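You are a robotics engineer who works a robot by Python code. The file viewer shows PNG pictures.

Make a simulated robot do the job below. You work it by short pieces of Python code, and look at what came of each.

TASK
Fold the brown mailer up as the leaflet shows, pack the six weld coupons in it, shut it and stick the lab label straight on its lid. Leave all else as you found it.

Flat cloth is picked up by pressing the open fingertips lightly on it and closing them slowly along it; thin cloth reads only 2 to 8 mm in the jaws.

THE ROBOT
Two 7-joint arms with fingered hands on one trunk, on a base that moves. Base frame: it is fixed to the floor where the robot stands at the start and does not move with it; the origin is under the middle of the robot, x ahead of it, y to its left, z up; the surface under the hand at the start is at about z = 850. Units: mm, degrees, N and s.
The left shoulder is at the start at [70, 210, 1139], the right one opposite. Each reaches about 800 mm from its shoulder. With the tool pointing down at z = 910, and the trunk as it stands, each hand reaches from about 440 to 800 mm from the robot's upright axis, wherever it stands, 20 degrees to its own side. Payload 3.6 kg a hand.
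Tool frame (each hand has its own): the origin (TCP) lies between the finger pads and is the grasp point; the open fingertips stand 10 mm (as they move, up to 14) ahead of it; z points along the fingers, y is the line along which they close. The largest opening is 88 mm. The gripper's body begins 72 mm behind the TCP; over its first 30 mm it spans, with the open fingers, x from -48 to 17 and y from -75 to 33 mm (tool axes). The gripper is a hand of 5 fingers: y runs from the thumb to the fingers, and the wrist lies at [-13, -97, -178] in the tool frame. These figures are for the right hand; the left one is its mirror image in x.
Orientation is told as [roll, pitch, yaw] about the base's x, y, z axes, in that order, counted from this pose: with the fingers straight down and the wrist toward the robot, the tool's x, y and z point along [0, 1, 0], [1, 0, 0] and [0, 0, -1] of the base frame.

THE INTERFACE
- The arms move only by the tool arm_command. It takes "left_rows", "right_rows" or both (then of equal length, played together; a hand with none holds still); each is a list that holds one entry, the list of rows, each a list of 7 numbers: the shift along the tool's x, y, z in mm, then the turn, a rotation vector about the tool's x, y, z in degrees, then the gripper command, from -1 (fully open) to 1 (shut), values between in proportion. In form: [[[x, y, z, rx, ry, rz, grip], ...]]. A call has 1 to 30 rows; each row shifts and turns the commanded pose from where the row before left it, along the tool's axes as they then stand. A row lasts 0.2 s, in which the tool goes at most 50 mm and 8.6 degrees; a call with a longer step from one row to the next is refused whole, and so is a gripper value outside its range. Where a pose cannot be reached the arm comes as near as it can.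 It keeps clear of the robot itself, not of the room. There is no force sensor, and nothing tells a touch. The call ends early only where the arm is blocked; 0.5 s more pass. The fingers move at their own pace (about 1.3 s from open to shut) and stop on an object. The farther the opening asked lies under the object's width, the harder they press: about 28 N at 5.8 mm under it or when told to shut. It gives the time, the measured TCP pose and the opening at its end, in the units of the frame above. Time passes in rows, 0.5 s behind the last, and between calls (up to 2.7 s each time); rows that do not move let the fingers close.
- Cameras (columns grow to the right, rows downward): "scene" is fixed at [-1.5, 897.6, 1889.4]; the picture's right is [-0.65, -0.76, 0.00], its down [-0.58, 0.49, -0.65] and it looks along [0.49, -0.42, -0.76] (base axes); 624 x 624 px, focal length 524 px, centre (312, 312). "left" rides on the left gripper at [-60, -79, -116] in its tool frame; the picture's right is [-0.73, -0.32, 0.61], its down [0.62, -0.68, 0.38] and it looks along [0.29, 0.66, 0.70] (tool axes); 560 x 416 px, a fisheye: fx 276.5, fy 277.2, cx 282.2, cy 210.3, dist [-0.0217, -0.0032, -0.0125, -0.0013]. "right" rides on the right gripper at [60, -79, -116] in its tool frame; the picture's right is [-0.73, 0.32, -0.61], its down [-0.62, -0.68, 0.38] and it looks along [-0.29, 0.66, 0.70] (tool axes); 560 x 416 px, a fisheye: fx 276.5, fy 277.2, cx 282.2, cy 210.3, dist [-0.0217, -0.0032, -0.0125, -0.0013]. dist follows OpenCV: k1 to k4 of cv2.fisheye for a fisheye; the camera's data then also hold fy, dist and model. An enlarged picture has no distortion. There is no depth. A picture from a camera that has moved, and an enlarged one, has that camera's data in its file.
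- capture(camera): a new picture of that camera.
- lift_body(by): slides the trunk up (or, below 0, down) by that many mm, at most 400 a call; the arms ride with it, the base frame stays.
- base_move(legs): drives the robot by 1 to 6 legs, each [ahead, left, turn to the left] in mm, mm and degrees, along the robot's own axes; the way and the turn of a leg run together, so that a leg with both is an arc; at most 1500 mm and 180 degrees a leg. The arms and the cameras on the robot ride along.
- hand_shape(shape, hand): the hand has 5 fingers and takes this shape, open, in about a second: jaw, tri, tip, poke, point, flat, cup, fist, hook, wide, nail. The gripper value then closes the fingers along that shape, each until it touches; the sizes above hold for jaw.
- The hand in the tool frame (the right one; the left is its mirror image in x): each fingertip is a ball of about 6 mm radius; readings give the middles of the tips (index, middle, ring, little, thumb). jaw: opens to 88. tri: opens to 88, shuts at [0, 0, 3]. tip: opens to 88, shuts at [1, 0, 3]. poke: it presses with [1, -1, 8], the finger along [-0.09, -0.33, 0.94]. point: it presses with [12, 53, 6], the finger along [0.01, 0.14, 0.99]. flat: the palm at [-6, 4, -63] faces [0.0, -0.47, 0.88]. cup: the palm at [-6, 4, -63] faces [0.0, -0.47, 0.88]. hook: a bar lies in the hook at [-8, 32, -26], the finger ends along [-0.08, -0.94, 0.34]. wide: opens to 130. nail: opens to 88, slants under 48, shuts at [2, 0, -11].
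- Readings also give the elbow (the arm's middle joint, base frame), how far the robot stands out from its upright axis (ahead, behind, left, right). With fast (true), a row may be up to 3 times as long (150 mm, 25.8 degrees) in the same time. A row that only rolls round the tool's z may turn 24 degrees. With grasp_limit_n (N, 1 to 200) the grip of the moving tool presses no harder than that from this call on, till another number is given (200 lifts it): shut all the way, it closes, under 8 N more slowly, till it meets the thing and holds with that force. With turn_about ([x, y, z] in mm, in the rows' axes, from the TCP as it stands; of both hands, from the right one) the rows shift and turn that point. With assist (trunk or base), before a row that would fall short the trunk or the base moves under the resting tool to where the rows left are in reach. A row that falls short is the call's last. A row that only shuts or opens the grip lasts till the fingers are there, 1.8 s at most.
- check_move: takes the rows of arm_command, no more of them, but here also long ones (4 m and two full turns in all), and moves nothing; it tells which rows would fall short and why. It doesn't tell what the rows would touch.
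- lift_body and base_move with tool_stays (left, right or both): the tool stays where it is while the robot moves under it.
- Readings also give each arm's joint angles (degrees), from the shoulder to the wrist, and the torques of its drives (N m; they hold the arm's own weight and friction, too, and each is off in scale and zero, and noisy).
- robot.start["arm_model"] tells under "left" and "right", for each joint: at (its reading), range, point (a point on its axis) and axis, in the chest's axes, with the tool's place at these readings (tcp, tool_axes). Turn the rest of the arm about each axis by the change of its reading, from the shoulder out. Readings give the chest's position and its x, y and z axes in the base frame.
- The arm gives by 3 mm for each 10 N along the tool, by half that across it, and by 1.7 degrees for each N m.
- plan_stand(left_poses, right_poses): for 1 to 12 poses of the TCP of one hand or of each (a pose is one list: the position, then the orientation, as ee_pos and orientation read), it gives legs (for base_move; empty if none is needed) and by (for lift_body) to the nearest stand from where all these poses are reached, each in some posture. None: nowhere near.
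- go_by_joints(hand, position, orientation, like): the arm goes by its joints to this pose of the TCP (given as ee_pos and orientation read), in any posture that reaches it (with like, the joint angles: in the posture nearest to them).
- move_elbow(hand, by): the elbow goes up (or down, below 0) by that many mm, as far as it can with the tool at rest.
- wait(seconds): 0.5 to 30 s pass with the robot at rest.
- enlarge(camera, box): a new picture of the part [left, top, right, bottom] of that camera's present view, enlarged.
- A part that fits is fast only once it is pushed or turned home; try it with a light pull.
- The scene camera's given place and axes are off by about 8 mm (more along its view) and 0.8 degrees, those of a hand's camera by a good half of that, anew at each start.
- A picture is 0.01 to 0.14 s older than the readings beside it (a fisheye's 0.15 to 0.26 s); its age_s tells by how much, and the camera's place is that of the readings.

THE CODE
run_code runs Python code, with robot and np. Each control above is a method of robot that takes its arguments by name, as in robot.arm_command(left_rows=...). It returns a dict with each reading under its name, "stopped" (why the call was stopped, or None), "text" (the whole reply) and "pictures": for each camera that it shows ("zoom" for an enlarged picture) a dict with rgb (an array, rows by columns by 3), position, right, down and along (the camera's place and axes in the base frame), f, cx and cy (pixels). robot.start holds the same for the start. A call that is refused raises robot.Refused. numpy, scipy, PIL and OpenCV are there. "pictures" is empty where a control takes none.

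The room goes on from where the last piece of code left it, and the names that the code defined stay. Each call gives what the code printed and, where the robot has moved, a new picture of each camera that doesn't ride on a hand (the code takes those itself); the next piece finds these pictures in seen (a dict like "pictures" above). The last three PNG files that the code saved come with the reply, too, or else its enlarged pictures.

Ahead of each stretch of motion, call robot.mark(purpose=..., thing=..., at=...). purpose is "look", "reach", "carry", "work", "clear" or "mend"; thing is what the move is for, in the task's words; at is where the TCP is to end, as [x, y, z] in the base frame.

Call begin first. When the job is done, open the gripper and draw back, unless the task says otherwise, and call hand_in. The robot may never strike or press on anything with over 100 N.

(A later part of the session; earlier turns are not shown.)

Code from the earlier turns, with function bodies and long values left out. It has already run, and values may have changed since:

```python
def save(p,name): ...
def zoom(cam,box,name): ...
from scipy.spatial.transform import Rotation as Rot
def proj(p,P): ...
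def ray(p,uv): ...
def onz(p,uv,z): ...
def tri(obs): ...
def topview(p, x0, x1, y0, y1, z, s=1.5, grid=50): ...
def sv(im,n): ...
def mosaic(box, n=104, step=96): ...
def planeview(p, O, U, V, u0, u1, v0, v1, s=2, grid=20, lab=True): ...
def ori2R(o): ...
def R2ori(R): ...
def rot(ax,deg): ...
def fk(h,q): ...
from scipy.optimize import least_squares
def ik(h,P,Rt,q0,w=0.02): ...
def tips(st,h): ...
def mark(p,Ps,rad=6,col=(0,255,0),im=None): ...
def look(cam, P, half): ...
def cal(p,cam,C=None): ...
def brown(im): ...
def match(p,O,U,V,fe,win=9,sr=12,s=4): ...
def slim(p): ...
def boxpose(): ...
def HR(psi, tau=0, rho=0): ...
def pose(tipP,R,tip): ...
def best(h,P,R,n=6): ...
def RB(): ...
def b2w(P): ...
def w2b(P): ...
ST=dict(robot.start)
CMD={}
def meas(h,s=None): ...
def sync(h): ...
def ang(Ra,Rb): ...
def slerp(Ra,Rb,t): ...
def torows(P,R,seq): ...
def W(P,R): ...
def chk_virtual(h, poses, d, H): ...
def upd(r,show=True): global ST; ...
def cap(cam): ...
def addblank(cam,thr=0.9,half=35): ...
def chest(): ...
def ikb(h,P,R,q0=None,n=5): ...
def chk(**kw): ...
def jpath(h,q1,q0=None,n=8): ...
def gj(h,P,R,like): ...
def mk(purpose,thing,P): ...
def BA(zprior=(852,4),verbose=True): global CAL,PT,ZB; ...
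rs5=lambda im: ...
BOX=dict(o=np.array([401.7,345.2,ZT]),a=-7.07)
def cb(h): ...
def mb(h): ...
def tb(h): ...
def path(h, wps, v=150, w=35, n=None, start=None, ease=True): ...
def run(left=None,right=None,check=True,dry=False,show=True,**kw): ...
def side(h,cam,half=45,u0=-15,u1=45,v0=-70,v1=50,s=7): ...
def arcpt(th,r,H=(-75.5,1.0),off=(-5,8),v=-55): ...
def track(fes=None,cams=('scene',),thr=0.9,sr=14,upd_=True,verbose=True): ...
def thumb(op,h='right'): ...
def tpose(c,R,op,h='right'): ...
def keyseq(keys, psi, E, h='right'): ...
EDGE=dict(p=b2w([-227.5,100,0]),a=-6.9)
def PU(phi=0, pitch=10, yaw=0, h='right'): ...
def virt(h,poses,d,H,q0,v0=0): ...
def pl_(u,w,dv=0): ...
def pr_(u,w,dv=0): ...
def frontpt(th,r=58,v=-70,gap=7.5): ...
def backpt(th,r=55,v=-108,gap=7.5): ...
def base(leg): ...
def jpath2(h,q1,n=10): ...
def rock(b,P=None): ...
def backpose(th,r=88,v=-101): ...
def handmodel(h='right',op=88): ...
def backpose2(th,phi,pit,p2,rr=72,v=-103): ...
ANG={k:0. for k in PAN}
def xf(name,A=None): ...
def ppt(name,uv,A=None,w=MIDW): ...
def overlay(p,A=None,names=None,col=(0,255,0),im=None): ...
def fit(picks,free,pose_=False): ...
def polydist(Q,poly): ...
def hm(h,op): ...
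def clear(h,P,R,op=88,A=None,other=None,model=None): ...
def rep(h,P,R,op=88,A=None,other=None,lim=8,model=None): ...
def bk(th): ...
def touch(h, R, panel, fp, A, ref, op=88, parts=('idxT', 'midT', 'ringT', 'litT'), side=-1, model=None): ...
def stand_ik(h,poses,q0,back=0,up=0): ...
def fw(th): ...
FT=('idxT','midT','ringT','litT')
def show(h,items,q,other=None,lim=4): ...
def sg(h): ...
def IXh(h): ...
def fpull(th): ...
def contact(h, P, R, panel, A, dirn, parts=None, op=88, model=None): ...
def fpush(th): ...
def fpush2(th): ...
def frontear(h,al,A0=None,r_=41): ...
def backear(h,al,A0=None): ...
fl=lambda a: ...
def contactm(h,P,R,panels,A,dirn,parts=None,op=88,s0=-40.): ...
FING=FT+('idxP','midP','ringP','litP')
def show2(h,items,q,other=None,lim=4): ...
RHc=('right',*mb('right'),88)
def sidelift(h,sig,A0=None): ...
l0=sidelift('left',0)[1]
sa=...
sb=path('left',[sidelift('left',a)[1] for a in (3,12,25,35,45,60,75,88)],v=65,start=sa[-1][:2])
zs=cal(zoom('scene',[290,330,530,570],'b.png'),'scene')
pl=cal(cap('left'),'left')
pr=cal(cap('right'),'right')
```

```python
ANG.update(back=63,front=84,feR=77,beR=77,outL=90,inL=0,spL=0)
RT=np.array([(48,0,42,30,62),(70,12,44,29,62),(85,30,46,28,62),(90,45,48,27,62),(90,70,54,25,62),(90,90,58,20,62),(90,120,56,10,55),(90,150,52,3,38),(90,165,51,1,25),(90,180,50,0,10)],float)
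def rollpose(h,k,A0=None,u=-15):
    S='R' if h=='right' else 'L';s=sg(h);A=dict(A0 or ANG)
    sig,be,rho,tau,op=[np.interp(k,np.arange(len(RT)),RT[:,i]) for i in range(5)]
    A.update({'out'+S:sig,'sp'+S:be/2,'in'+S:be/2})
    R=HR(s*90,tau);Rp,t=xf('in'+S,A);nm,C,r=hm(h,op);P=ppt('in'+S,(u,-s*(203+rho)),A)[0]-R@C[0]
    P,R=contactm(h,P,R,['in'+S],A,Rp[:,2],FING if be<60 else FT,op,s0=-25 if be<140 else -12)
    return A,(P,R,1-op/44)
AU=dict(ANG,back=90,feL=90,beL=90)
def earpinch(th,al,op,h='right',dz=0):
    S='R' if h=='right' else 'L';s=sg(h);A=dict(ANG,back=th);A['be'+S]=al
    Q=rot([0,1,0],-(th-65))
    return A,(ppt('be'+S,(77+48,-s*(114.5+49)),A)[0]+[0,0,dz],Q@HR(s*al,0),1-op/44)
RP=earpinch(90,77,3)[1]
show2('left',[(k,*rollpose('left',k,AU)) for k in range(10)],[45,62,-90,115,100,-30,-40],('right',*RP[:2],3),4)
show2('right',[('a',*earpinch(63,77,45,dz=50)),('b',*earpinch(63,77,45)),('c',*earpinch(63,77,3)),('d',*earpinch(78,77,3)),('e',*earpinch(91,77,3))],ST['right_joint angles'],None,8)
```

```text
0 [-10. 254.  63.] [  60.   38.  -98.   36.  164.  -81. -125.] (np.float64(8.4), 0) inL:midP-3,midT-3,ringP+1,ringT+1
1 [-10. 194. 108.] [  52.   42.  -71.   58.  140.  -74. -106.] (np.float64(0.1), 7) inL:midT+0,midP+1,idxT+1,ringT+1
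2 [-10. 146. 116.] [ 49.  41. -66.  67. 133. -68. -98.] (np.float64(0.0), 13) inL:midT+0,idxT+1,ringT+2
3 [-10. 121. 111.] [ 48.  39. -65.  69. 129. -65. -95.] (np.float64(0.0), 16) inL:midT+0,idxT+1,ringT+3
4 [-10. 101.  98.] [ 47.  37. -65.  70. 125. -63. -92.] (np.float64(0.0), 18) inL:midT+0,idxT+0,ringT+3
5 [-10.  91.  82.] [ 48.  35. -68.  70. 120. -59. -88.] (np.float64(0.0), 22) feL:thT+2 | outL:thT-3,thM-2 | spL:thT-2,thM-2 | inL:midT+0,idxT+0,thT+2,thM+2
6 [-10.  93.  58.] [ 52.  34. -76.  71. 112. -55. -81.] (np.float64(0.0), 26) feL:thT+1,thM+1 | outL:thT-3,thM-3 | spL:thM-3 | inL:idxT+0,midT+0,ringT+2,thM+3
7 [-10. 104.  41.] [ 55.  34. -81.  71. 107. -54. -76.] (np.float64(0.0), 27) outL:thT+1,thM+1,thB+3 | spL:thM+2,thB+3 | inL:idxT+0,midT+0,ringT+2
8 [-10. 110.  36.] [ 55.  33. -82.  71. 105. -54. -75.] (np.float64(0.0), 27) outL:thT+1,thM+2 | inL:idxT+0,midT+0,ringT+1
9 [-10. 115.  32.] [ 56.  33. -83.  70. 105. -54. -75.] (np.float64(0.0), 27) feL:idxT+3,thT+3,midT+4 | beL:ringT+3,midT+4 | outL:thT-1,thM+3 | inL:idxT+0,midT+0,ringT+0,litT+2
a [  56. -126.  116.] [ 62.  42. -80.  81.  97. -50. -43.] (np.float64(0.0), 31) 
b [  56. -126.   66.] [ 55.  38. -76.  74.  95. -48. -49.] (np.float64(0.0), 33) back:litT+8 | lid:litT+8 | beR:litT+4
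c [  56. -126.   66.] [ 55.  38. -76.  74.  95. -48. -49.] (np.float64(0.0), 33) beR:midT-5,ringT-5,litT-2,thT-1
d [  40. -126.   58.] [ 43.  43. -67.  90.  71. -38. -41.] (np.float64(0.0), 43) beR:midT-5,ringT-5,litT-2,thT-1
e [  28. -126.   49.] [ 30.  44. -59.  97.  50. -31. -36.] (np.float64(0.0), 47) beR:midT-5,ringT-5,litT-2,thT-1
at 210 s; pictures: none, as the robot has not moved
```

```python
RT=np.array([(44,0,42,20,66,62),(70,12,44,24,66,72),(85,30,46,26,66,82),(90,45,48,26,66,87),(90,70,54,25,66,90),(90,90,58,20,66,90),(90,120,56,10,59,90),(90,150,52,3,38,90),(90,165,51,1,25,90),(90,180,50,0,10,90)],float)
def rollpose(h,k,A0=None,u=-15):
    S='R' if h=='right' else 'L';s=sg(h);A=dict(A0 or ANG)
    sig,be,rho,tau,op,psi=[np.interp(k,np.arange(len(RT)),RT[:,i]) for i in range(6)]
    A.update({'out'+S:sig,'sp'+S:be/2,'in'+S:be/2})
    R=HR(s*psi,tau);Rp,t=xf('in'+S,A);nm,C,r=hm(h,op);P=ppt('in'+S,(u,-s*(203+rho)),A)[0]-R@C[0]
    P,R=contactm(h,P,R,['in'+S],A,Rp[:,2],FING if be<60 else FT,op,s0=-60 if be<60 else -25 if be<140 else -12)
    return A,(P,R,1-op/44)
def earpinch(th,al,op,h='right',dz=0,e=49,r_=48):
    S='R' if h=='right' else 'L';s=sg(h);A=dict(ANG,back=th);A['be'+S]=al
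    y=xf('be'+S,A)[0][:,2];z=rot([0,1,0],-(th-65))@[0,0,-1];z-=y*(z@y);z/=np.linalg.norm(z)
    return A,(ppt('be'+S,(77+r_,-s*(114.5+e)),A)[0]-z*dz,np.stack([np.cross(y,z),y,z],1),1-op/44)
k0=rollpose('left',0,AU)[1];GRL=k0[2]
show2('left',[(k,*rollpose('left',k,AU)) for k in (0,1,2,5,6)],[45,62,-90,115,100,-30,-40],None,4)
A50=dict(ANG,outL=53)
sl=path('left',[sidelift('left',a)[1] for a in (75,60,48)],v=90)
sl2=path('left',[(np.array([-62,250,48.]),HR(-42,22),-0.8),k0],v=110,start=sl[-1][:2])
print([rep('left',P,R,op=44*(1-g),A=A50,lim=4) for P,R,g in sl2])
hp=earpinch(63,77,50,dz=52)[1];Pr,Rr=cb('right')
sr=[(Pr,Rr,-1.)]*len(sl)+path('right',[(Pr+[0,0,45],Rr),(np.array([15,-70,118.]),HR(82),-0.6),hp],v=150)
print([rep('right',P,R,op=44*(1-g),A=A50,lim=6) for P,R,g in sr[len(sl):]])
run(left=sl+sl2,right=sr,dry=True)
```

```text
0 [-28. 264.  58.] [ 25.  51. -41.  75. 119. -52. -87.] (np.float64(0.0), 29) inL:midP+0,midT+0
1 [-21. 196. 110.] [ 31.  49. -44.  82. 118. -57. -82.] (np.float64(0.0), 24) inL:idxT+0,midT+2,midP+2
2 [-15. 148. 116.] [ 41.  44. -56.  77. 123. -60. -88.] (np.float64(0.0), 21) inL:idxT+0,midT+1
5 [-10.  93.  81.] [ 48.  35. -68.  70. 120. -60. -89.] (np.float64(0.0), 21) outL:thT+1,thM+1 | spL:thT+1,thM+1 | inL:midT+0,idxT+0,ringT+3
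6 [-10.  95.  58.] [ 52.  34. -76.  71. 112. -56. -81.] (np.float64(0.0), 25) feL:thT+4,thM+4 | outL:thM+0,thT+0 | spL:thM+0 | inL:idxT+0,midT+0,ringT+2
['', '', '', '', '', '', '', '']
['', '', '', '', '', '', '', '', '']
CHECK: every row is in reach
left
at 212 s; pictures: scene
```

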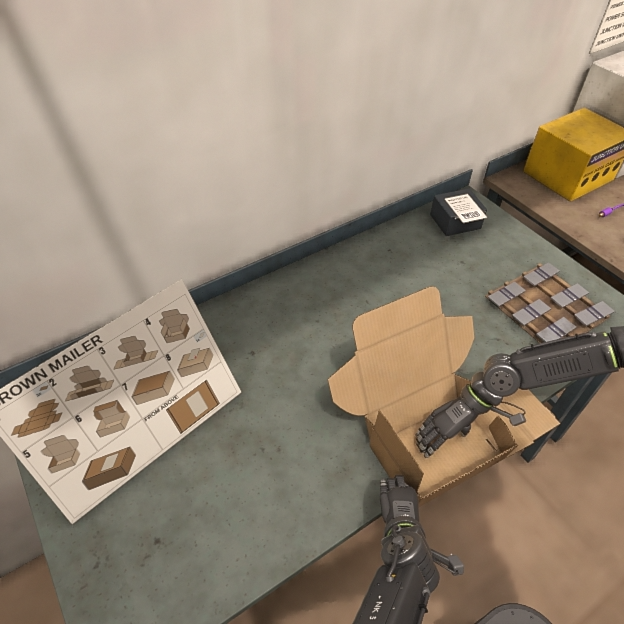

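```python
mk('reach','rear right ear of the brown mailer',hp[0])
run(left=sl+sl2,right=sr);ANG.update(outL=53,feL=82,beL=82)
zs=cal(zoom('scene',[290,330,530,570],'b.png'),'scene');pl=cal(cap('left'),'left');pr=cal(cap('right'),'right')
sv(np.hstack([overlay(pl),mark(pr,tips(ST,'right'),im=overlay(pr))]),'a.png');sv(overlay(zs),'c.png')
```

```text
left box [-28.8 264.3  60.1] ori [  0.  -19.9 -74.4] open 65.8 q [ 26.  54. -46.  77. -57.  50.  92.] dev [-0.9 -0.2  2.3] 0.1
right box [  58.3 -129.9  117.8] ori [ 2.1 -5.7 89. ] open 50.1 q [ 70.  36. -92.  65. 126. -61. -84.] dev [-0.7  0.5  0.3] 0.2
at 217 s; pictures: scene, b.png, a.png, c.png
```

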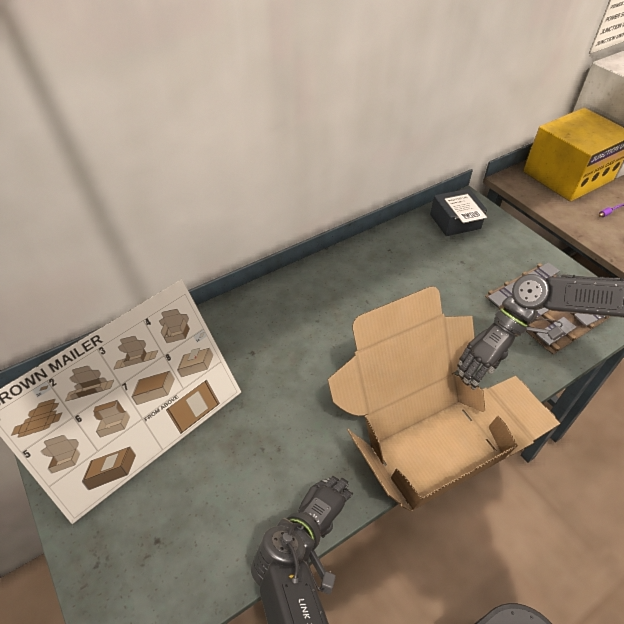

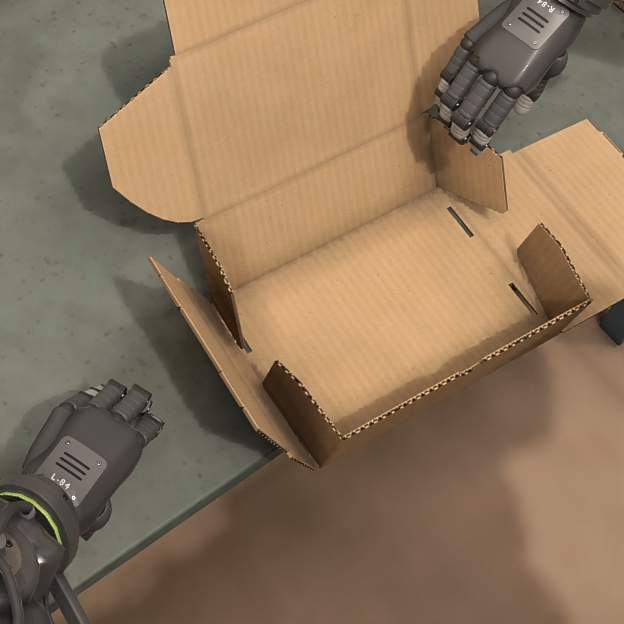

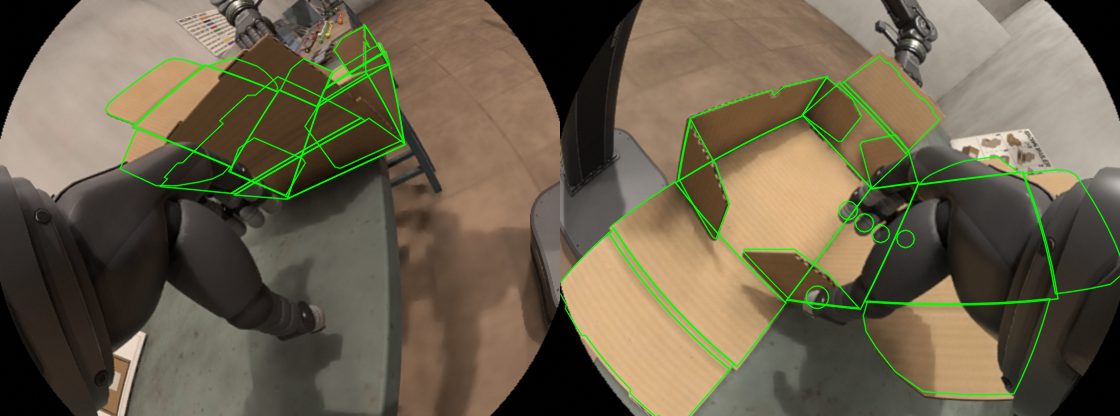

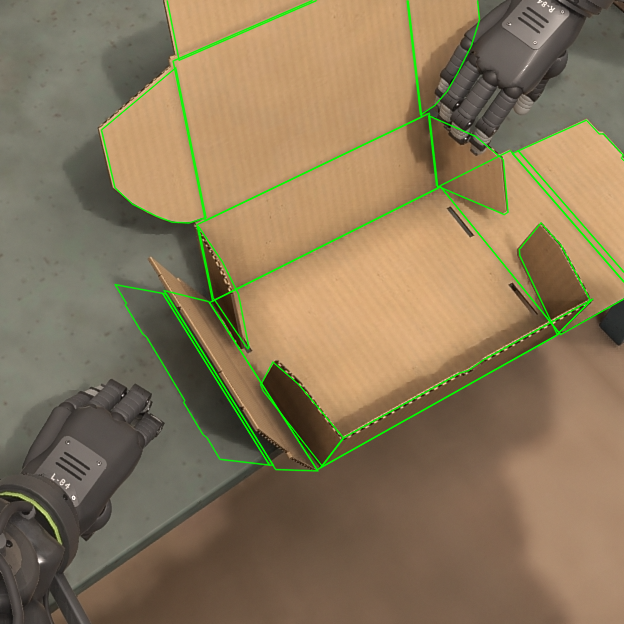

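```python
fit([(zs,'inL',(71.5,279.5),(150,258)),(pr,'inL',(71.5,279.5),(382,119)),(pr,'inL',(-71.5,279.5),(320,54)),(pl,'inL',(71.5,279.5),(170,137)),(pl,'inL',(-71.5,279.5),(262,37))],['outL','inL'])
p1=earpinch(63,77,40)[1];p2=earpinch(63,77,0)[1]
mk('reach','rear right ear of the brown mailer',p1[0])
s=path('right',[p1],v=80)+[(p2[0],p2[1],1.0)]
run(right=s);print(ST['right_fingertips'],tb('right').round(1))
pr=cal(cap('right'),'right');sv(overlay(pr),'a.png')
```

```text
{'outL': 55.3, 'inL': 23.9} dpose [] res [ 5.5 -2.8  4.2 -1.2 -0.4 -7.1 -3.1 11.   7.8 -0.2]
left box [-28.7 264.8  60.9] ori [  0.  -19.9 -74.4] open 65.4 q [ 26.  54. -46.  77. -57.  50.  92.] dev [-0.8  0.4  3.1] 0.1
right box [  56.5 -125.2   66.1] ori [ 2.1 -5.7 89.1] open 0.2 q [ 64.  32. -90.  57. 126. -60. -90.] dev [0.2 0.3 0.3] 0.2
[[4.6, 0.6, 2.3], [-8.2, 2.4, 1.1], [-23.0, 1.7, 0.2], [-36.4, 1.4, -9.5], [0.3, -7.8, 2.0]] [[  51.7 -125.3   64. ]
 [  64.  -121.1   64.9]
 [  78.6 -118.8   65.2]
 [  92.3 -117.2   74.4]
 [  57.6 -132.7   63.3]]
at 221 s; pictures: scene, a.png
```

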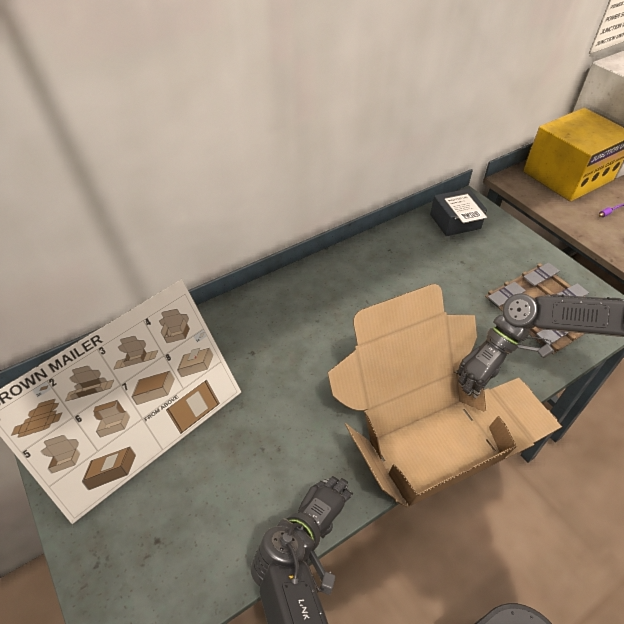

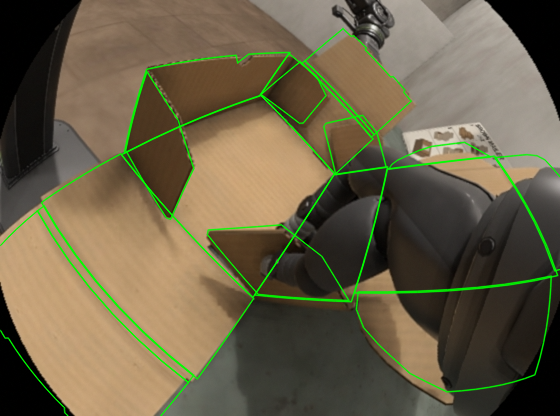

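```python
zs=cal(zoom('scene',[310,270,570,530],'b.png'),'scene');sv(overlay(zs),'c.png')
```

```text
at 221 s; pictures: b.png, c.png
```

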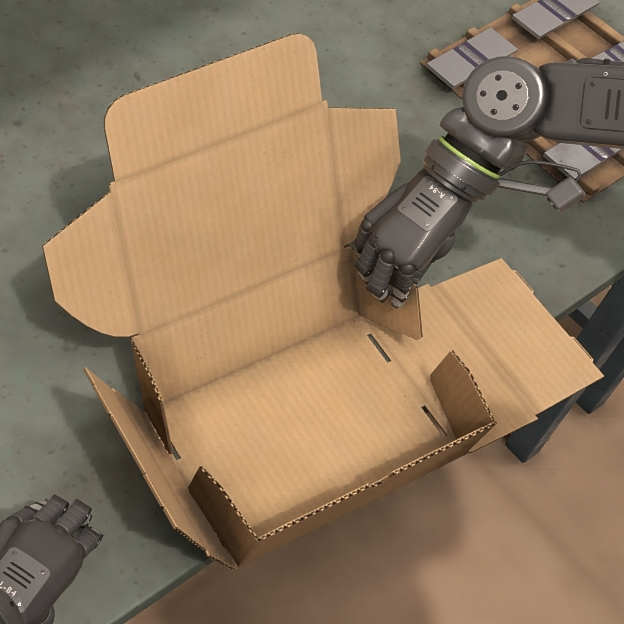

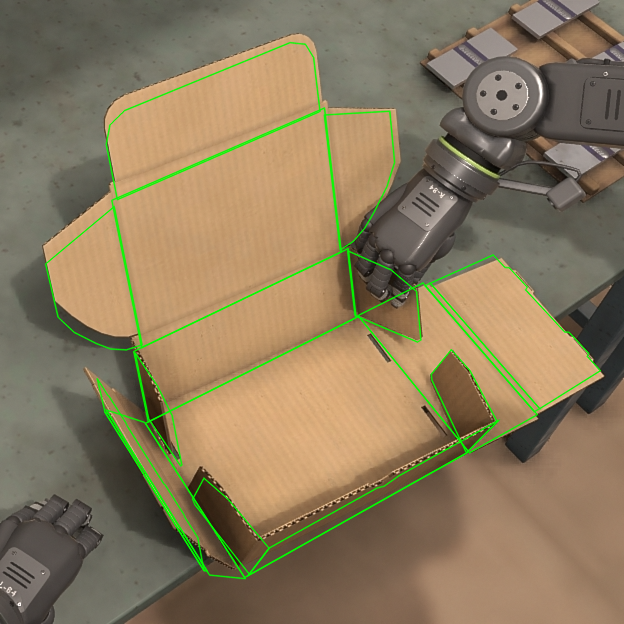

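```python
fit([(zs,'base',(56,-112),(369,335)),(zs,'base',(25,-112),(389,361)),(zs,'base',(-25,-112),(423,406)),(zs,'front',(-155,-115.5),(494,423)),(zs,'front',(-155,115.5),(258,540)),(zs,'back',(155,115.5),(133,338)),(zs,'lid',(304.5,107.5),(110,183)),(zs,'lid',(304.5,-107.5),(326,101)),(zs,'dustL',(274,176),(42,247)),(zs,'inL',(71.5,279.5),(85,368)),(zs,'inR',(71.5,-279.5),(499,259)),(zs,'inR',(-71.5,-279.5),(603,376)),(zs,'feR',(-137,-187.5),(452,352)),(zs,'feL',(-137,187.5),(202,468)),(zs,'beR',(137,-187.5),(419,289)),(zs,'outL',(-78,197),(208,557)),(zs,'front',(-77,118),(236,568))],['front','back','outL','inL','feR','feL','beR'],pose_=True)
print(BOX,w2b(EDGE['p']),EDGE['a']-BOX['a']);upd(ST);sv(overlay(zs),'c.png')
Rp,t=xf('beR');print('pinch in ear',((mb('right')[0]-t)@Rp).round(1))
```

```text
{'front': 83.1, 'back': 61.2, 'outL': 62.0, 'inL': 4.8, 'feR': 77.4, 'feL': 84.5, 'beR': 76.1} dpose [ 4.95 -1.41 -2.3 ] res [-0.1 -0.1  0.   0.7 -0.2  0.6  2.2 -0.4  0.8  0.3 -1.4  0.9 -0.   2.1
 -0.1  0.9  0.9 -0.4 -0.1 -0.2  1.  -0.6  0.1  1.3 -0.3 -1.4 -0.9 -1.5
 -1.3 -1.8 -0.3 -0.4 -0.4  0.1]
{'o': array([220.01341589, 368.43438649, 850.        ]), 'a': np.float64(-14.805773192003077)} [-53.56751957  88.77571438   0.        ] 7.9057731920030765
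left box [-44.4 263.6  60.9] ori [  0.  -19.9 -74.4] open 65.4 q [ 26.  54. -46.  77. -57.  50.  92.] dev [-0.8  0.3  3.1] 0.1
right box [  56.3 -122.7   66.1] ori [ 2.1 -5.7 89.1] open 0.2 q [ 64.  32. -90.  57. 126. -60. -90.] dev [0.2 0.3 0.3] 0.2
pinch in ear [ 123.7 -164.4    5.3]
at 221 s; pictures: c.png
```

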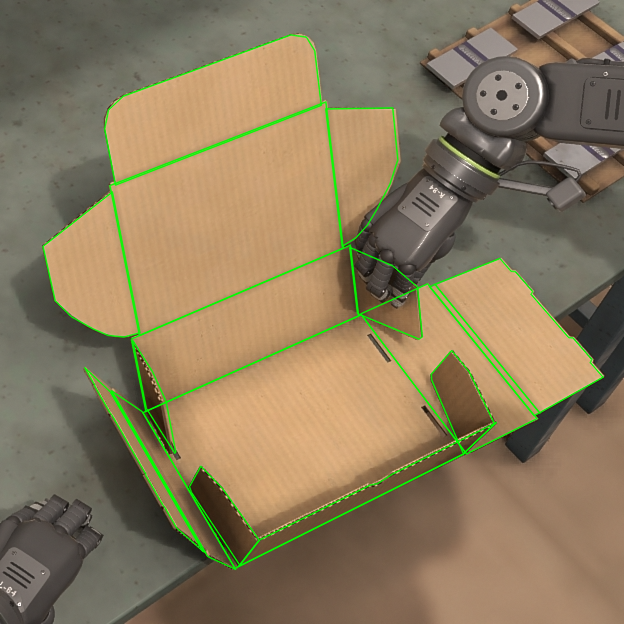

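```python
Pp,Rpn=cb('right');Hb=np.array([77,0,1.4])
def swing(d,dz): 
    Q=rot([0,1,0],-d);return Hb+Q@(Pp-Hb)-[0,0,dz],Q@Rpn,1.0
s=path('right',[swing(3,1.5),swing(10,2),swing(20,2.5),swing(30,3)],v=25,w=14)
mk('work','back wall of the brown mailer',s[-1][0])
run(right=s,grasp_limit_n=16);print(ST['right_fingertips'],ST['right_joint torques'])
ANG.update(back=90)
zs=cal(zoom('scene',[310,290,570,550],'b.png'),'scene');pl=cal(cap('left'),'left');pr=cal(cap('right'),'right')
sv(np.hstack([overlay(pl),overlay(pr)]),'a.png');sv(overlay(zs),'c.png')
```

```text
left box [-44.5 263.2  61. ] ori [  0.  -19.9 -74.4] open 65.4 q [ 26.  54. -46.  76. -57.  50.  92.] dev [-0.8  0.   3.2] 0.1
right box [  25.7 -122.6   46.1] ori [-27.3   2.   90.2] open 0.2 q [  65.   46. -104.   91.   95.  -19.  -75.] dev [-1.   0.4  2.3] 0.3
[[5.7, 1.8, 2.9], [-8.9, 3.3, 2.7], [-22.3, 1.6, 0.0], [-35.2, 0.6, -9.8], [-0.1, -7.9, 2.2]] [7.23, 2.36, 2.18, 1.62, 0.16, -0.32, 0.24]
at 224 s; pictures: scene, b.png, a.png, c.png
```

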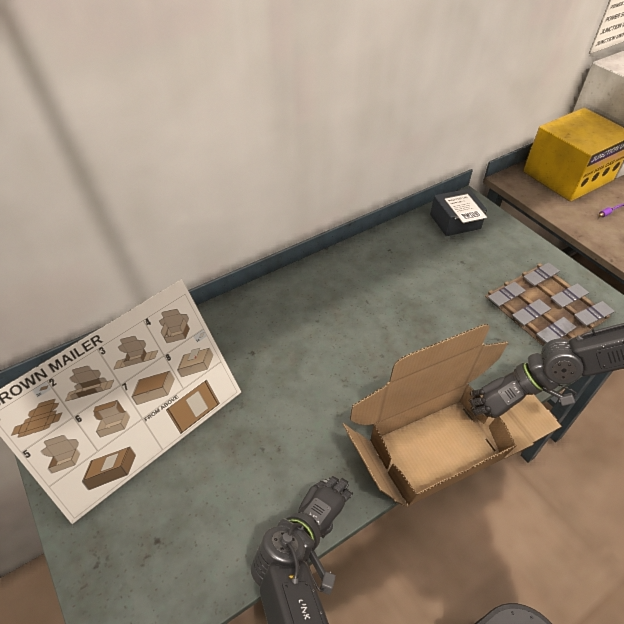

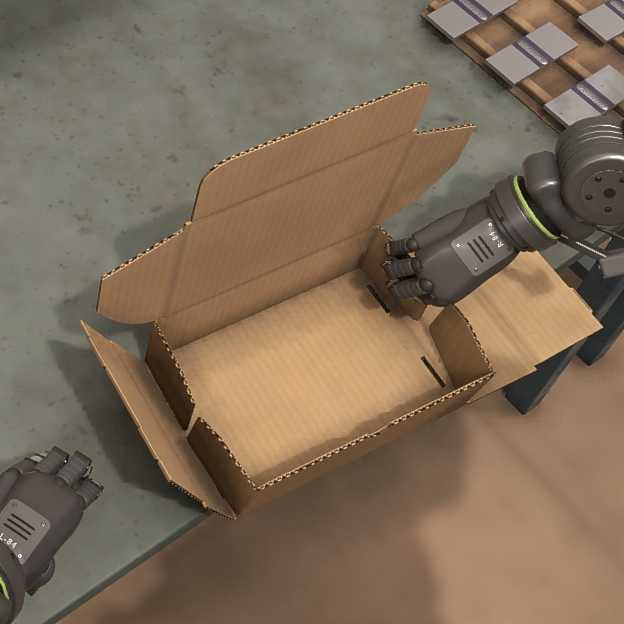

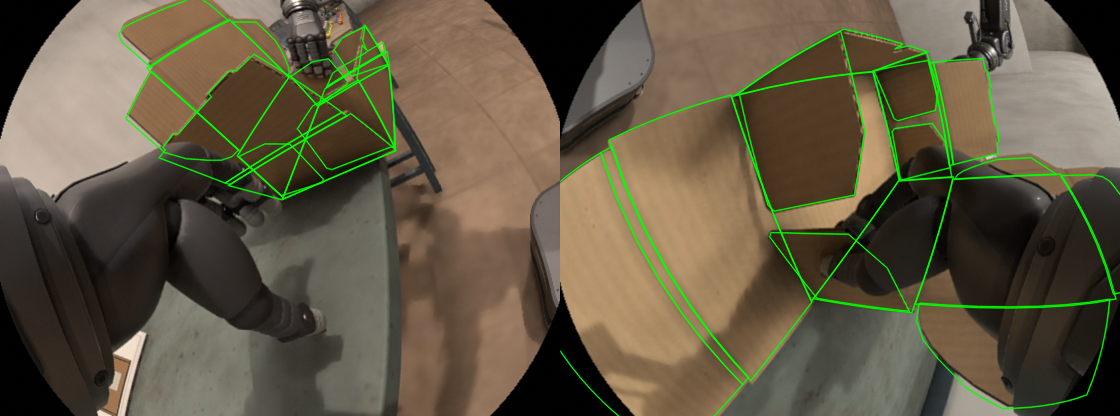

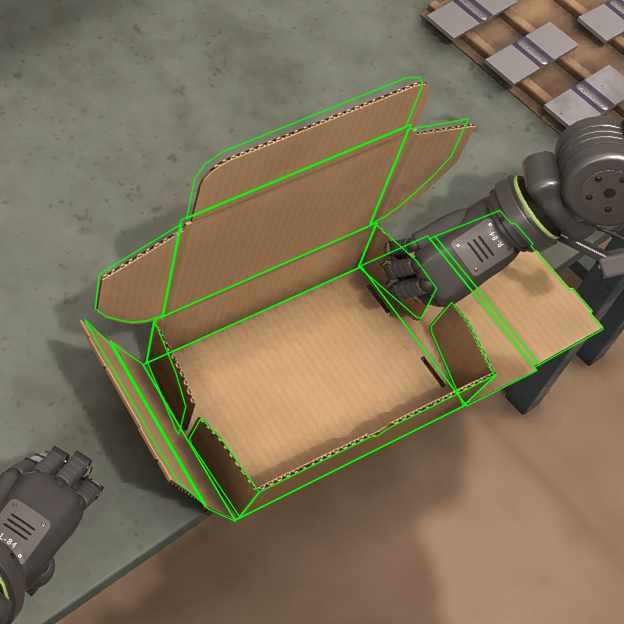

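```python
CMD['left']=(CMD['left'][0]+RB()@[-0.5,0,2.0],CMD['left'][1])
ANG.update(back=91.5);AU=dict(ANG,feL=90,beL=90)
RHc=('right',*mb('right'),3)
rl=lambda k:rollpose('left',k,AU)[1]
show2('left',[(k,*rollpose('left',k,AU)) for k in (0.6,1,2,3,4,5)],ST['left_joint angles'],RHc,4)
s=path('left',[rl(k) for k in (0.55,1,1.5,2,2.5,3,3.5,4,4.3)],v=70,w=25)
mk('work','left side wall of the brown mailer',s[-1][0])
run(left=s);print(tb('left').round(1),ST['left_fingertips'],ST['right_fingertips'])
ANG.update(rollpose('left',4.3,AU)[0])
zs=cal(zoom('scene',[310,290,570,550],'b.png'),'scene');pl=cal(cap('left'),'left');pr=cal(cap('right'),'right')
sv(np.hstack([overlay(pl),overlay(pr)]),'a.png');sv(overlay(zs),'c.png')
```

```text
0.6 [-24. 228.  96.] [ 51.  55. -78.  74. -36.  49.  82.] (np.float64(0.0), 32) inL:midP+0,midT+0
1 [-21. 196. 110.] [ 54.  53. -81.  77. -36.  49.  83.] (np.float64(0.0), 32) inL:idxT+0,midT+2,midP+2
2 [-15. 148. 116.] [ 61.  46. -88.  72. -31.  55.  78.] (np.float64(0.0), 26) inL:idxT+0,midT+1
3 [-12. 123. 110.] [ 63.  41. -92.  68. -30.  57.  76.] (np.float64(0.0), 24) inL:midT+0,idxT+0,ringT+3
4 [-10. 103.  97.] [ 63.  36. -93.  64. -30.  58.  75.] (np.float64(0.0), 23) inL:midT+0,idxT+0,ringT+3
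5 [-10.  93.  81.] [ 62.  35. -92.  65. -39.  55.  80.] (np.float64(0.0), 26) outL:thT+1,thM+1 | spL:thT+1,thM+1 | inL:midT+0,idxT+0,ringT+3
left box [-12.5 103.9  95.2] ori [   0.4  -24.8 -104.8] open 63.3 q [ 44.  32. -56.  65. -63.  70.  88.] dev [-2.5  4.9  2.5] 1.4
right box [  27.5 -123.9   49.8] ori [-27.3   2.4  89.9] open 0.2 q [  66.   46. -104.   91.   94.  -19.  -74.] dev [ 0.8 -0.9  6. ] 0.7
[[-17.9  67.8 108.6]
 [ -4.2  70.2 107.3]
 [ 10.6  68.5 111.7]
 [ 23.5  71.8 123.1]
 [-12.3 138.9  76.3]] [[-5.4, 38.4, 2.9], [8.3, 35.7, 3.2], [23.1, 39.1, 0.1], [36.1, 40.9, -11.6], [0.2, -39.7, 2.5]] [[5.3, -5.2, 0.2], [-8.8, 0.1, 1.3], [-23.2, -2.5, -2.1], [-36.2, 0.5, -10.9], [8.7, -14.0, 4.5]]
at 227 s; pictures: scene, b.png, a.png, c.png
```

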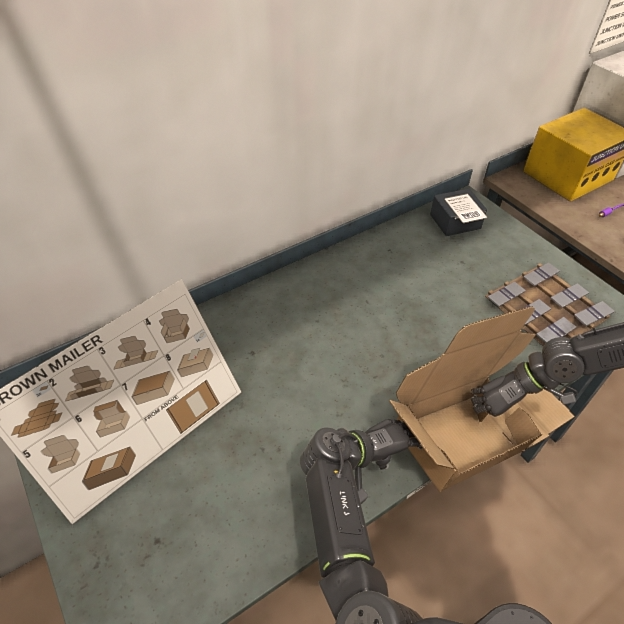

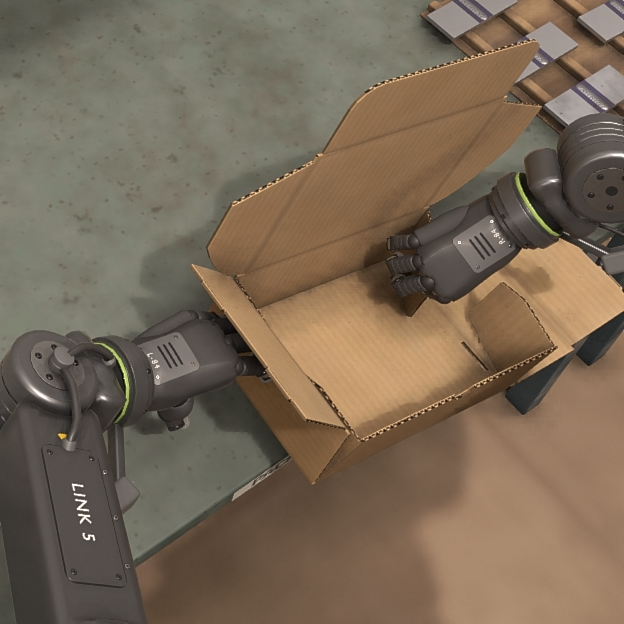

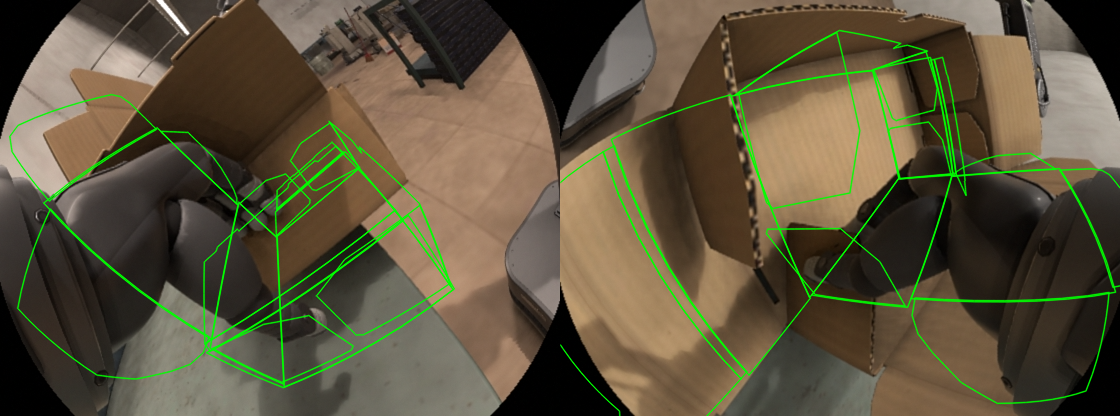

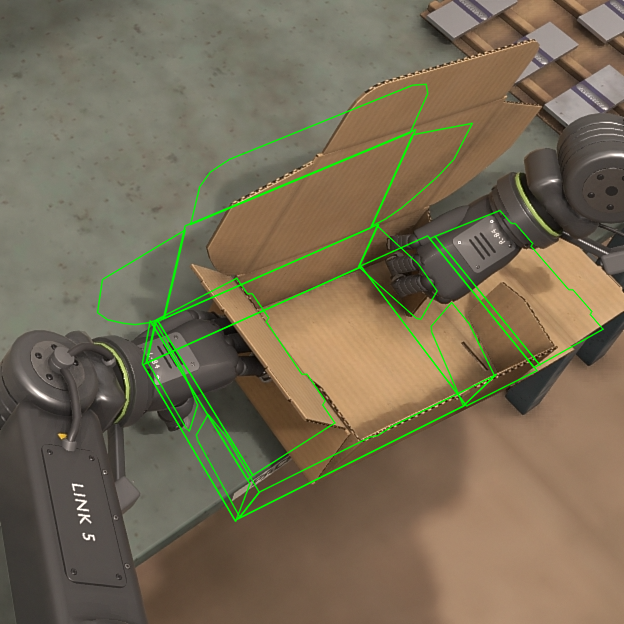

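```python
def fit6(picks,free):
    def mkp(x):
        A=dict(ANG);A.update(dict(zip(free,x[6:])));
        for S in 'LR':
            if 'in'+S in free and 'sp'+S not in free: A['sp'+S]=A['in'+S]
        return A,Rot.from_euler('xyz',x[3:6],degrees=True).as_matrix()
    def f(x):
        A,Q=mkp(x);r=[]
        for p,k,fp,uv in picks:
            Pw=b2w(Q@ppt(k,fp,A)[0]+x[:3]);r+=list((proj(p,Pw)-uv)*np.linalg.norm(Pw-p['position'])/p['f'])
        return np.r_[r,(x-x0)*0.01]
    x0=np.r_[np.zeros(6),[ANG[k] for k in free]];s=least_squares(f,x0,loss='soft_l1',f_scale=2)
    print('t',s.x[:3].round(1),'rpy',s.x[3:6].round(1),dict(zip(free,s.x[6:].round(1))),'res',s.fun[:2*len(picks)].round(1));return s.x
ANG.update(spL=0,inL=0)
x=fit6([(zs,'base',(-25,-112),(463,342)),(zs,'front',(-155,-115.5),(555,348)),(zs,'front',(-155,115.5),(359,441)),(zs,'front',(-77,118),(314,484)),(zs,'back',(155,115.5),(237,277)),(zs,'lid',(304.5,107.5),(317,155)),(zs,'lid',(304.5,-107.5),(508,95)),(zs,'dustL',(274,176),(233,203)),(zs,'dustR',(274,-176),(541,107)),(zs,'inL',(71.5,279.5),(192,265)),(zs,'inL',(-71.5,279.5),(305,419)),(zs,'outL',(-78,197),(351,430)),(zs,'feR',(-137,-187.5),(503,283)),(pr,'front',(-155,-115.5),(163,16)),(pr,'base',(56,-112),(217,302)),(pl,'outL',(-78,197),(339,87)),(pl,'outL',(-78,118.5),(405,181))],['front','back','outL','inL','feR'])
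print(ST['left_joint torques'],ST['right_joint torques'])
```

```text
t [-10.1 -42.7  30.2] rpy [14.4 -0.   3.1] {'front': np.float64(83.8), 'back': np.float64(91.8), 'outL': np.float64(88.9), 'inL': np.float64(-27.1), 'feR': np.float64(77.0)} res [-0.1  1.6  2.5 -0.5  1.8 -0.7 -1.5 -0.8  0.  -1.5  0.5  0.4 -0.7  1.7
 -0.2  0.3  0.1 -2.2 -0.4 -0.5  0.7  0.9  0.1  2.5 -0.  -0.3  1.   0.8
 -0.2 -0.9 -5.8  1.6  1.4  0.3]
[9.68, -5.95, 1.81, 6.32, 1.19, -0.84, 0.15] [4.28, -3.15, 1.02, 5.24, 0.99, -0.54, 0.35]
at 227 s; pictures: none, as the robot has not moved
```

```python
P,R=cb('left')
mk('mend','left side wall of the brown mailer',k0[0])
s=path('left',[(P+[0,35,-5],R),(np.array([-20,200,72.]),HR(-80,23)),(np.array([-30,262,56.]),HR(-68,20))],v=70,w=25)
run(left=s);print(ST['right_fingertips'])
zs=cal(zoom('scene',[320,290,580,550],'b.png'),'scene');pl=cal(cap('left'),'left');pr=cal(cap('right'),'right')
sv(np.hstack([pl['rgb'],pr['rgb']]),'a.png')
```

```text
left box [-28.8 263.1  54.6] ori [ -0.2 -20.2 -82.6] open 63.7 q [ 35.  49. -52.  65. -54.  60.  84.] dev [ 1.2  1.1 -1.4] 0.3
right box [  25.4 -122.2   43.9] ori [-27.    2.   90.2] open 0.2 q [  65.   46. -104.   91.   94.  -19.  -74.] dev [-1.3  0.9  0.1] 0.2
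[[5.5, -1.2, 1.2], [-8.8, 0.1, 1.3], [-23.2, -2.5, -2.1], [-36.2, 0.5, -10.9], [7.6, -11.8, 3.0]]
at 231 s; pictures: scene, b.png, a.png
```

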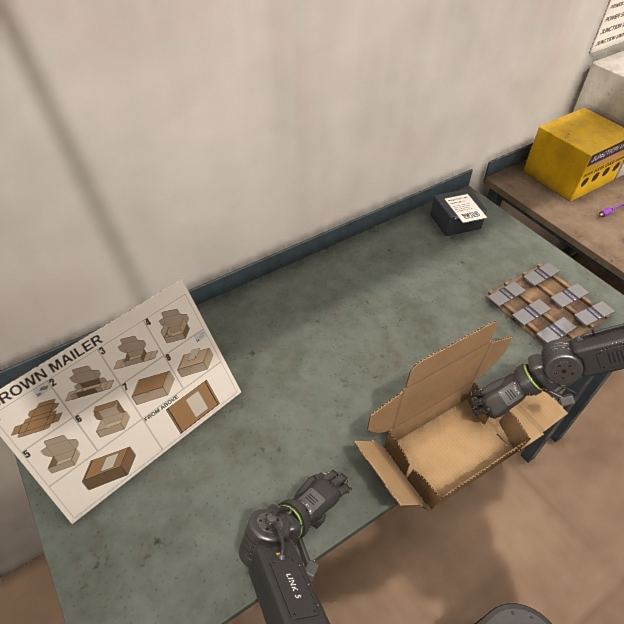

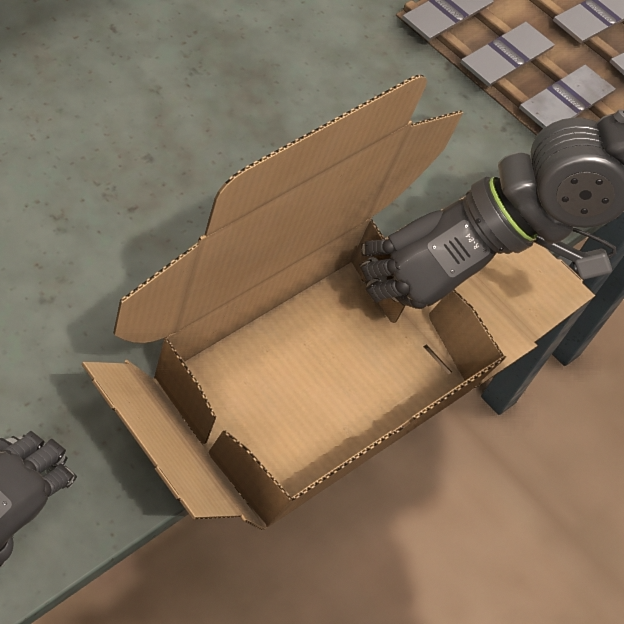

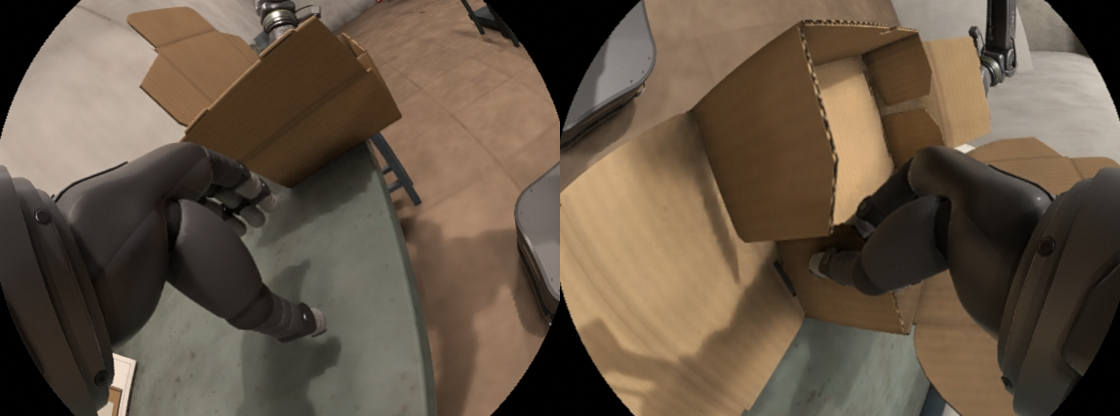

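```python
ANG.update(outL=62,spL=-10,inL=-10,beR=95)
pk=[(zs,'base',(-25,-112),(425,346)),(zs,'base',(-56,-112),(451,373)),(zs,'front',(-155,-115.5),(504,357)),(zs,'front',(-155,115.5),(291,499)),(zs,'front',(-77,118),(265,528)),(zs,'back',(155,115.5),(166,339)),(zs,'back',(155,-115.5),(371,218)),(zs,'lid',(304.5,107.5),(201,237)),(zs,'lid',(304.5,-107.5),(411,122)),(zs,'dustL',(274,176),(120,300)),(zs,'dustR',(274,-176),(462,112)),(zs,'inL',(71.5,279.5),(83,363)),(zs,'inL',(-71.5,279.5),(192,517)),(zs,'outL',(-78,197),(243,518)),(zs,'outL',(78,197),(133,362)),(zs,'feR',(-137,-187.5),(454,291)),(zs,'feL',(-137,187.5),(225,430)),(zs,'beL',(137,187.5),(214,419)),(zs,'beR',(84,-187.5),(396,323)),(zs,'inR',(-71.5,-279.5),(594,295)),(pr,'front',(-155,-115.5),(239,20)),(pr,'base',(56,-112),(236,296)),(pr,'base',(25,-112),(215,263)),(pl,'outL',(-78,118.5),(401,117)),(pl,'outL',(78,118.5),(291,188)),(pl,'inL',(71.5,279.5),(184,140)),(pl,'inL',(-71.5,279.5),(314,14))]
x=fit6(pk,['front','back','outL','inL','feR','feL','beL','beR','lid','dustL'])
```

```text
t [-12.1 -27.5   0.2] rpy [-0.   0.1  6.1] {'front': np.float64(83.2), 'back': np.float64(91.8), 'outL': np.float64(63.4), 'inL': np.float64(-6.8), 'feR': np.float64(76.3), 'feL': np.float64(84.8), 'beL': np.float64(86.8), 'beR': np.float64(99.3), 'lid': np.float64(-0.6), 'dustL': np.float64(-1.8)} res [ 0.4 -0.2 -0.6 -0.2  2.1 -0.5  1.5  0.3  0.2 -0.2  0.8 -1.2  1.3 -0.7
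 -0.3  2.3  0.4  0.   0.4 -0.3 -0.8 -1.7  0.5 -1.4  3.5  0.2  2.3  1.3
 -5.5 -1.4 -0.5 -2.9 -0.3 -0.4  0.2  0.4 -0.1 -0.2 -0.7  4.6  1.8 -0.1
 -0.8 -2.3 -0.2 -2.   1.9  0.6 -1.2  2.1 -6.8  6.8  1.4  1.7]
at 231 s; pictures: none, as the robot has not moved
```

```python
BOX['o']=b2w([x[0],x[1],0]);BOX['a']+=x[5]
ANG.update(front=83.2,back=91.8,outL=63.4,inL=-6.8,spL=-6.8,feR=76.3,feL=84.8,beL=86.8,beR=99.3)
print(BOX,w2b(EDGE['p']),EDGE['a']-BOX['a'],'robot',w2b(ST['chest position']));upd(ST)
Rp,t=xf('beR');P,R=mb('right');print('pinch in ear',((P-t)@Rp).round(1),'tips',((tb('right')-t)@Rp).round(1),'y',R[:,1].round(2),'n',Rp[:,2].round(2))
z=cal(look('right',tips(ST,'right')[4],70),'right');z2=cal(look('scene',tips(ST,'right')[1],40),'scene');sv(np.hstack([z['rgb'],rs5(z2['rgb'])]),'a.png')
```

```text
{'o': array([201.25906655, 344.95096861, 850.        ]), 'a': np.float64(-8.701481181025596)} [-28.8377442  120.01904781   0.        ] 1.8014811810255953 robot [-483.38278326   15.59935166  471.9       ]
left box [ 14.3 290.8  54.6] ori [ -0.2 -20.2 -82.6] open 63.7 q [ 35.  49. -52.  65. -54.  60.  84.] dev [ 1.3  1.  -1.4] 0.3
right box [ 27.2 -98.2  43.9] ori [-27.    2.   90.2] open 0.2 q [  65.   46. -104.   91.   94.  -19.  -74.] dev [-1.2  1.   0.1] 0.2
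pinch in ear [ 121.  -164.9    9.7] tips [[ 117.7 -168.8    7.1]
 [ 123.6 -156.9   12.5]
 [ 132.9 -145.2   14. ]
 [ 146.3 -138.6   19.7]
 [ 115.4 -166.5   -3.4]] y [-0.15  0.99 -0.03] n [0.16 0.99 0.01]
at 231 s; pictures: a.png
```

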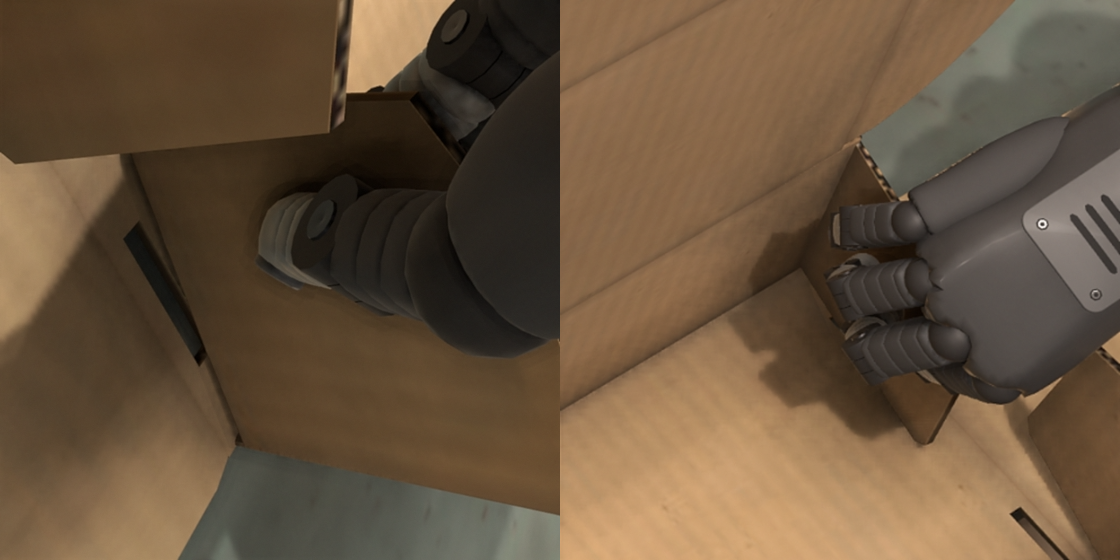

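```python
s0=cal(cap('scene'),'scene')
sv(s0['rgb'],'a.png')
zs=cal(zoom('scene',[320,290,580,550],'b.png'),'scene'); sv(overlay(zs),'c.png')
print(BOX,ANG)
print(cb('left'),cb('right'))
print(mb('left'),mb('right'))
import inspect
print(RT)
```

```text
{'o': array([201.25906655, 344.95096861, 850.        ]), 'a': np.float64(-8.701481181025596)} {'base': 0.0, 'front': 83.2, 'back': 91.8, 'lid': 0, 'tuck': 0, 'feL': 84.8, 'beL': 86.8, 'dustL': 0, 'outL': 63.4, 'spL': -6.8, 'inL': -6.8, 'feR': 76.3, 'beR': 99.3, 'dustR': 0, 'outR': 0.0, 'spR': 0.0, 'inR': 0.0}
(array([ 13.01656759, 289.75501245,  56.        ]), array([[ 9.61761829e-01,  2.57369756e-01,  9.36749306e-02],
       [ 2.73887174e-01, -9.03760494e-01, -3.28941919e-01],
       [ 6.63032499e-18,  3.42020143e-01, -9.39692621e-01]])) (array([ 28.42823873, -99.15459756,  43.76112047]), array([[-0.87750461, -0.15427968,  0.45407427],
       [-0.15149949,  0.98753217,  0.04275653],
       [-0.45500941, -0.03127297, -0.88993732]]))
(array([ 14.31743821, 290.76173926,  54.6       ]), array([[ 0.96110041,  0.26028118,  0.09241052],
       [ 0.27617977, -0.9016778 , -0.33271891],
       [-0.00327595,  0.3452982 , -0.93848731]])) (array([ 27.20510531, -98.16508938,  43.9       ]), array([[-0.87782348, -0.15464167,  0.4533342 ],
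       [-0.15352393,  0.98735403,  0.03952748],
       [-0.45371394, -0.0348995 , -0.89046375]]))
[[ 44.   0.  42.  20.  66.  62.]
 [ 70.  12.  44.  24.  66.  72.]
 [ 85.  30.  46.  26.  66.  82.]
 [ 90.  45.  48.  26.  66.  87.]
 [ 90.  70.  54.  25.  66.  90.]
 [ 90.  90.  58.  20.  66.  90.]
 [ 90. 120.  56.  10.  59.  90.]
 [ 90. 150.  52.   3.  38.  90.]
 [ 90. 165.  51.   1.  25.  90.]
 [ 90. 180.  50.   0.  10.  90.]]
at 231 s; pictures: a.png, b.png, c.png
```

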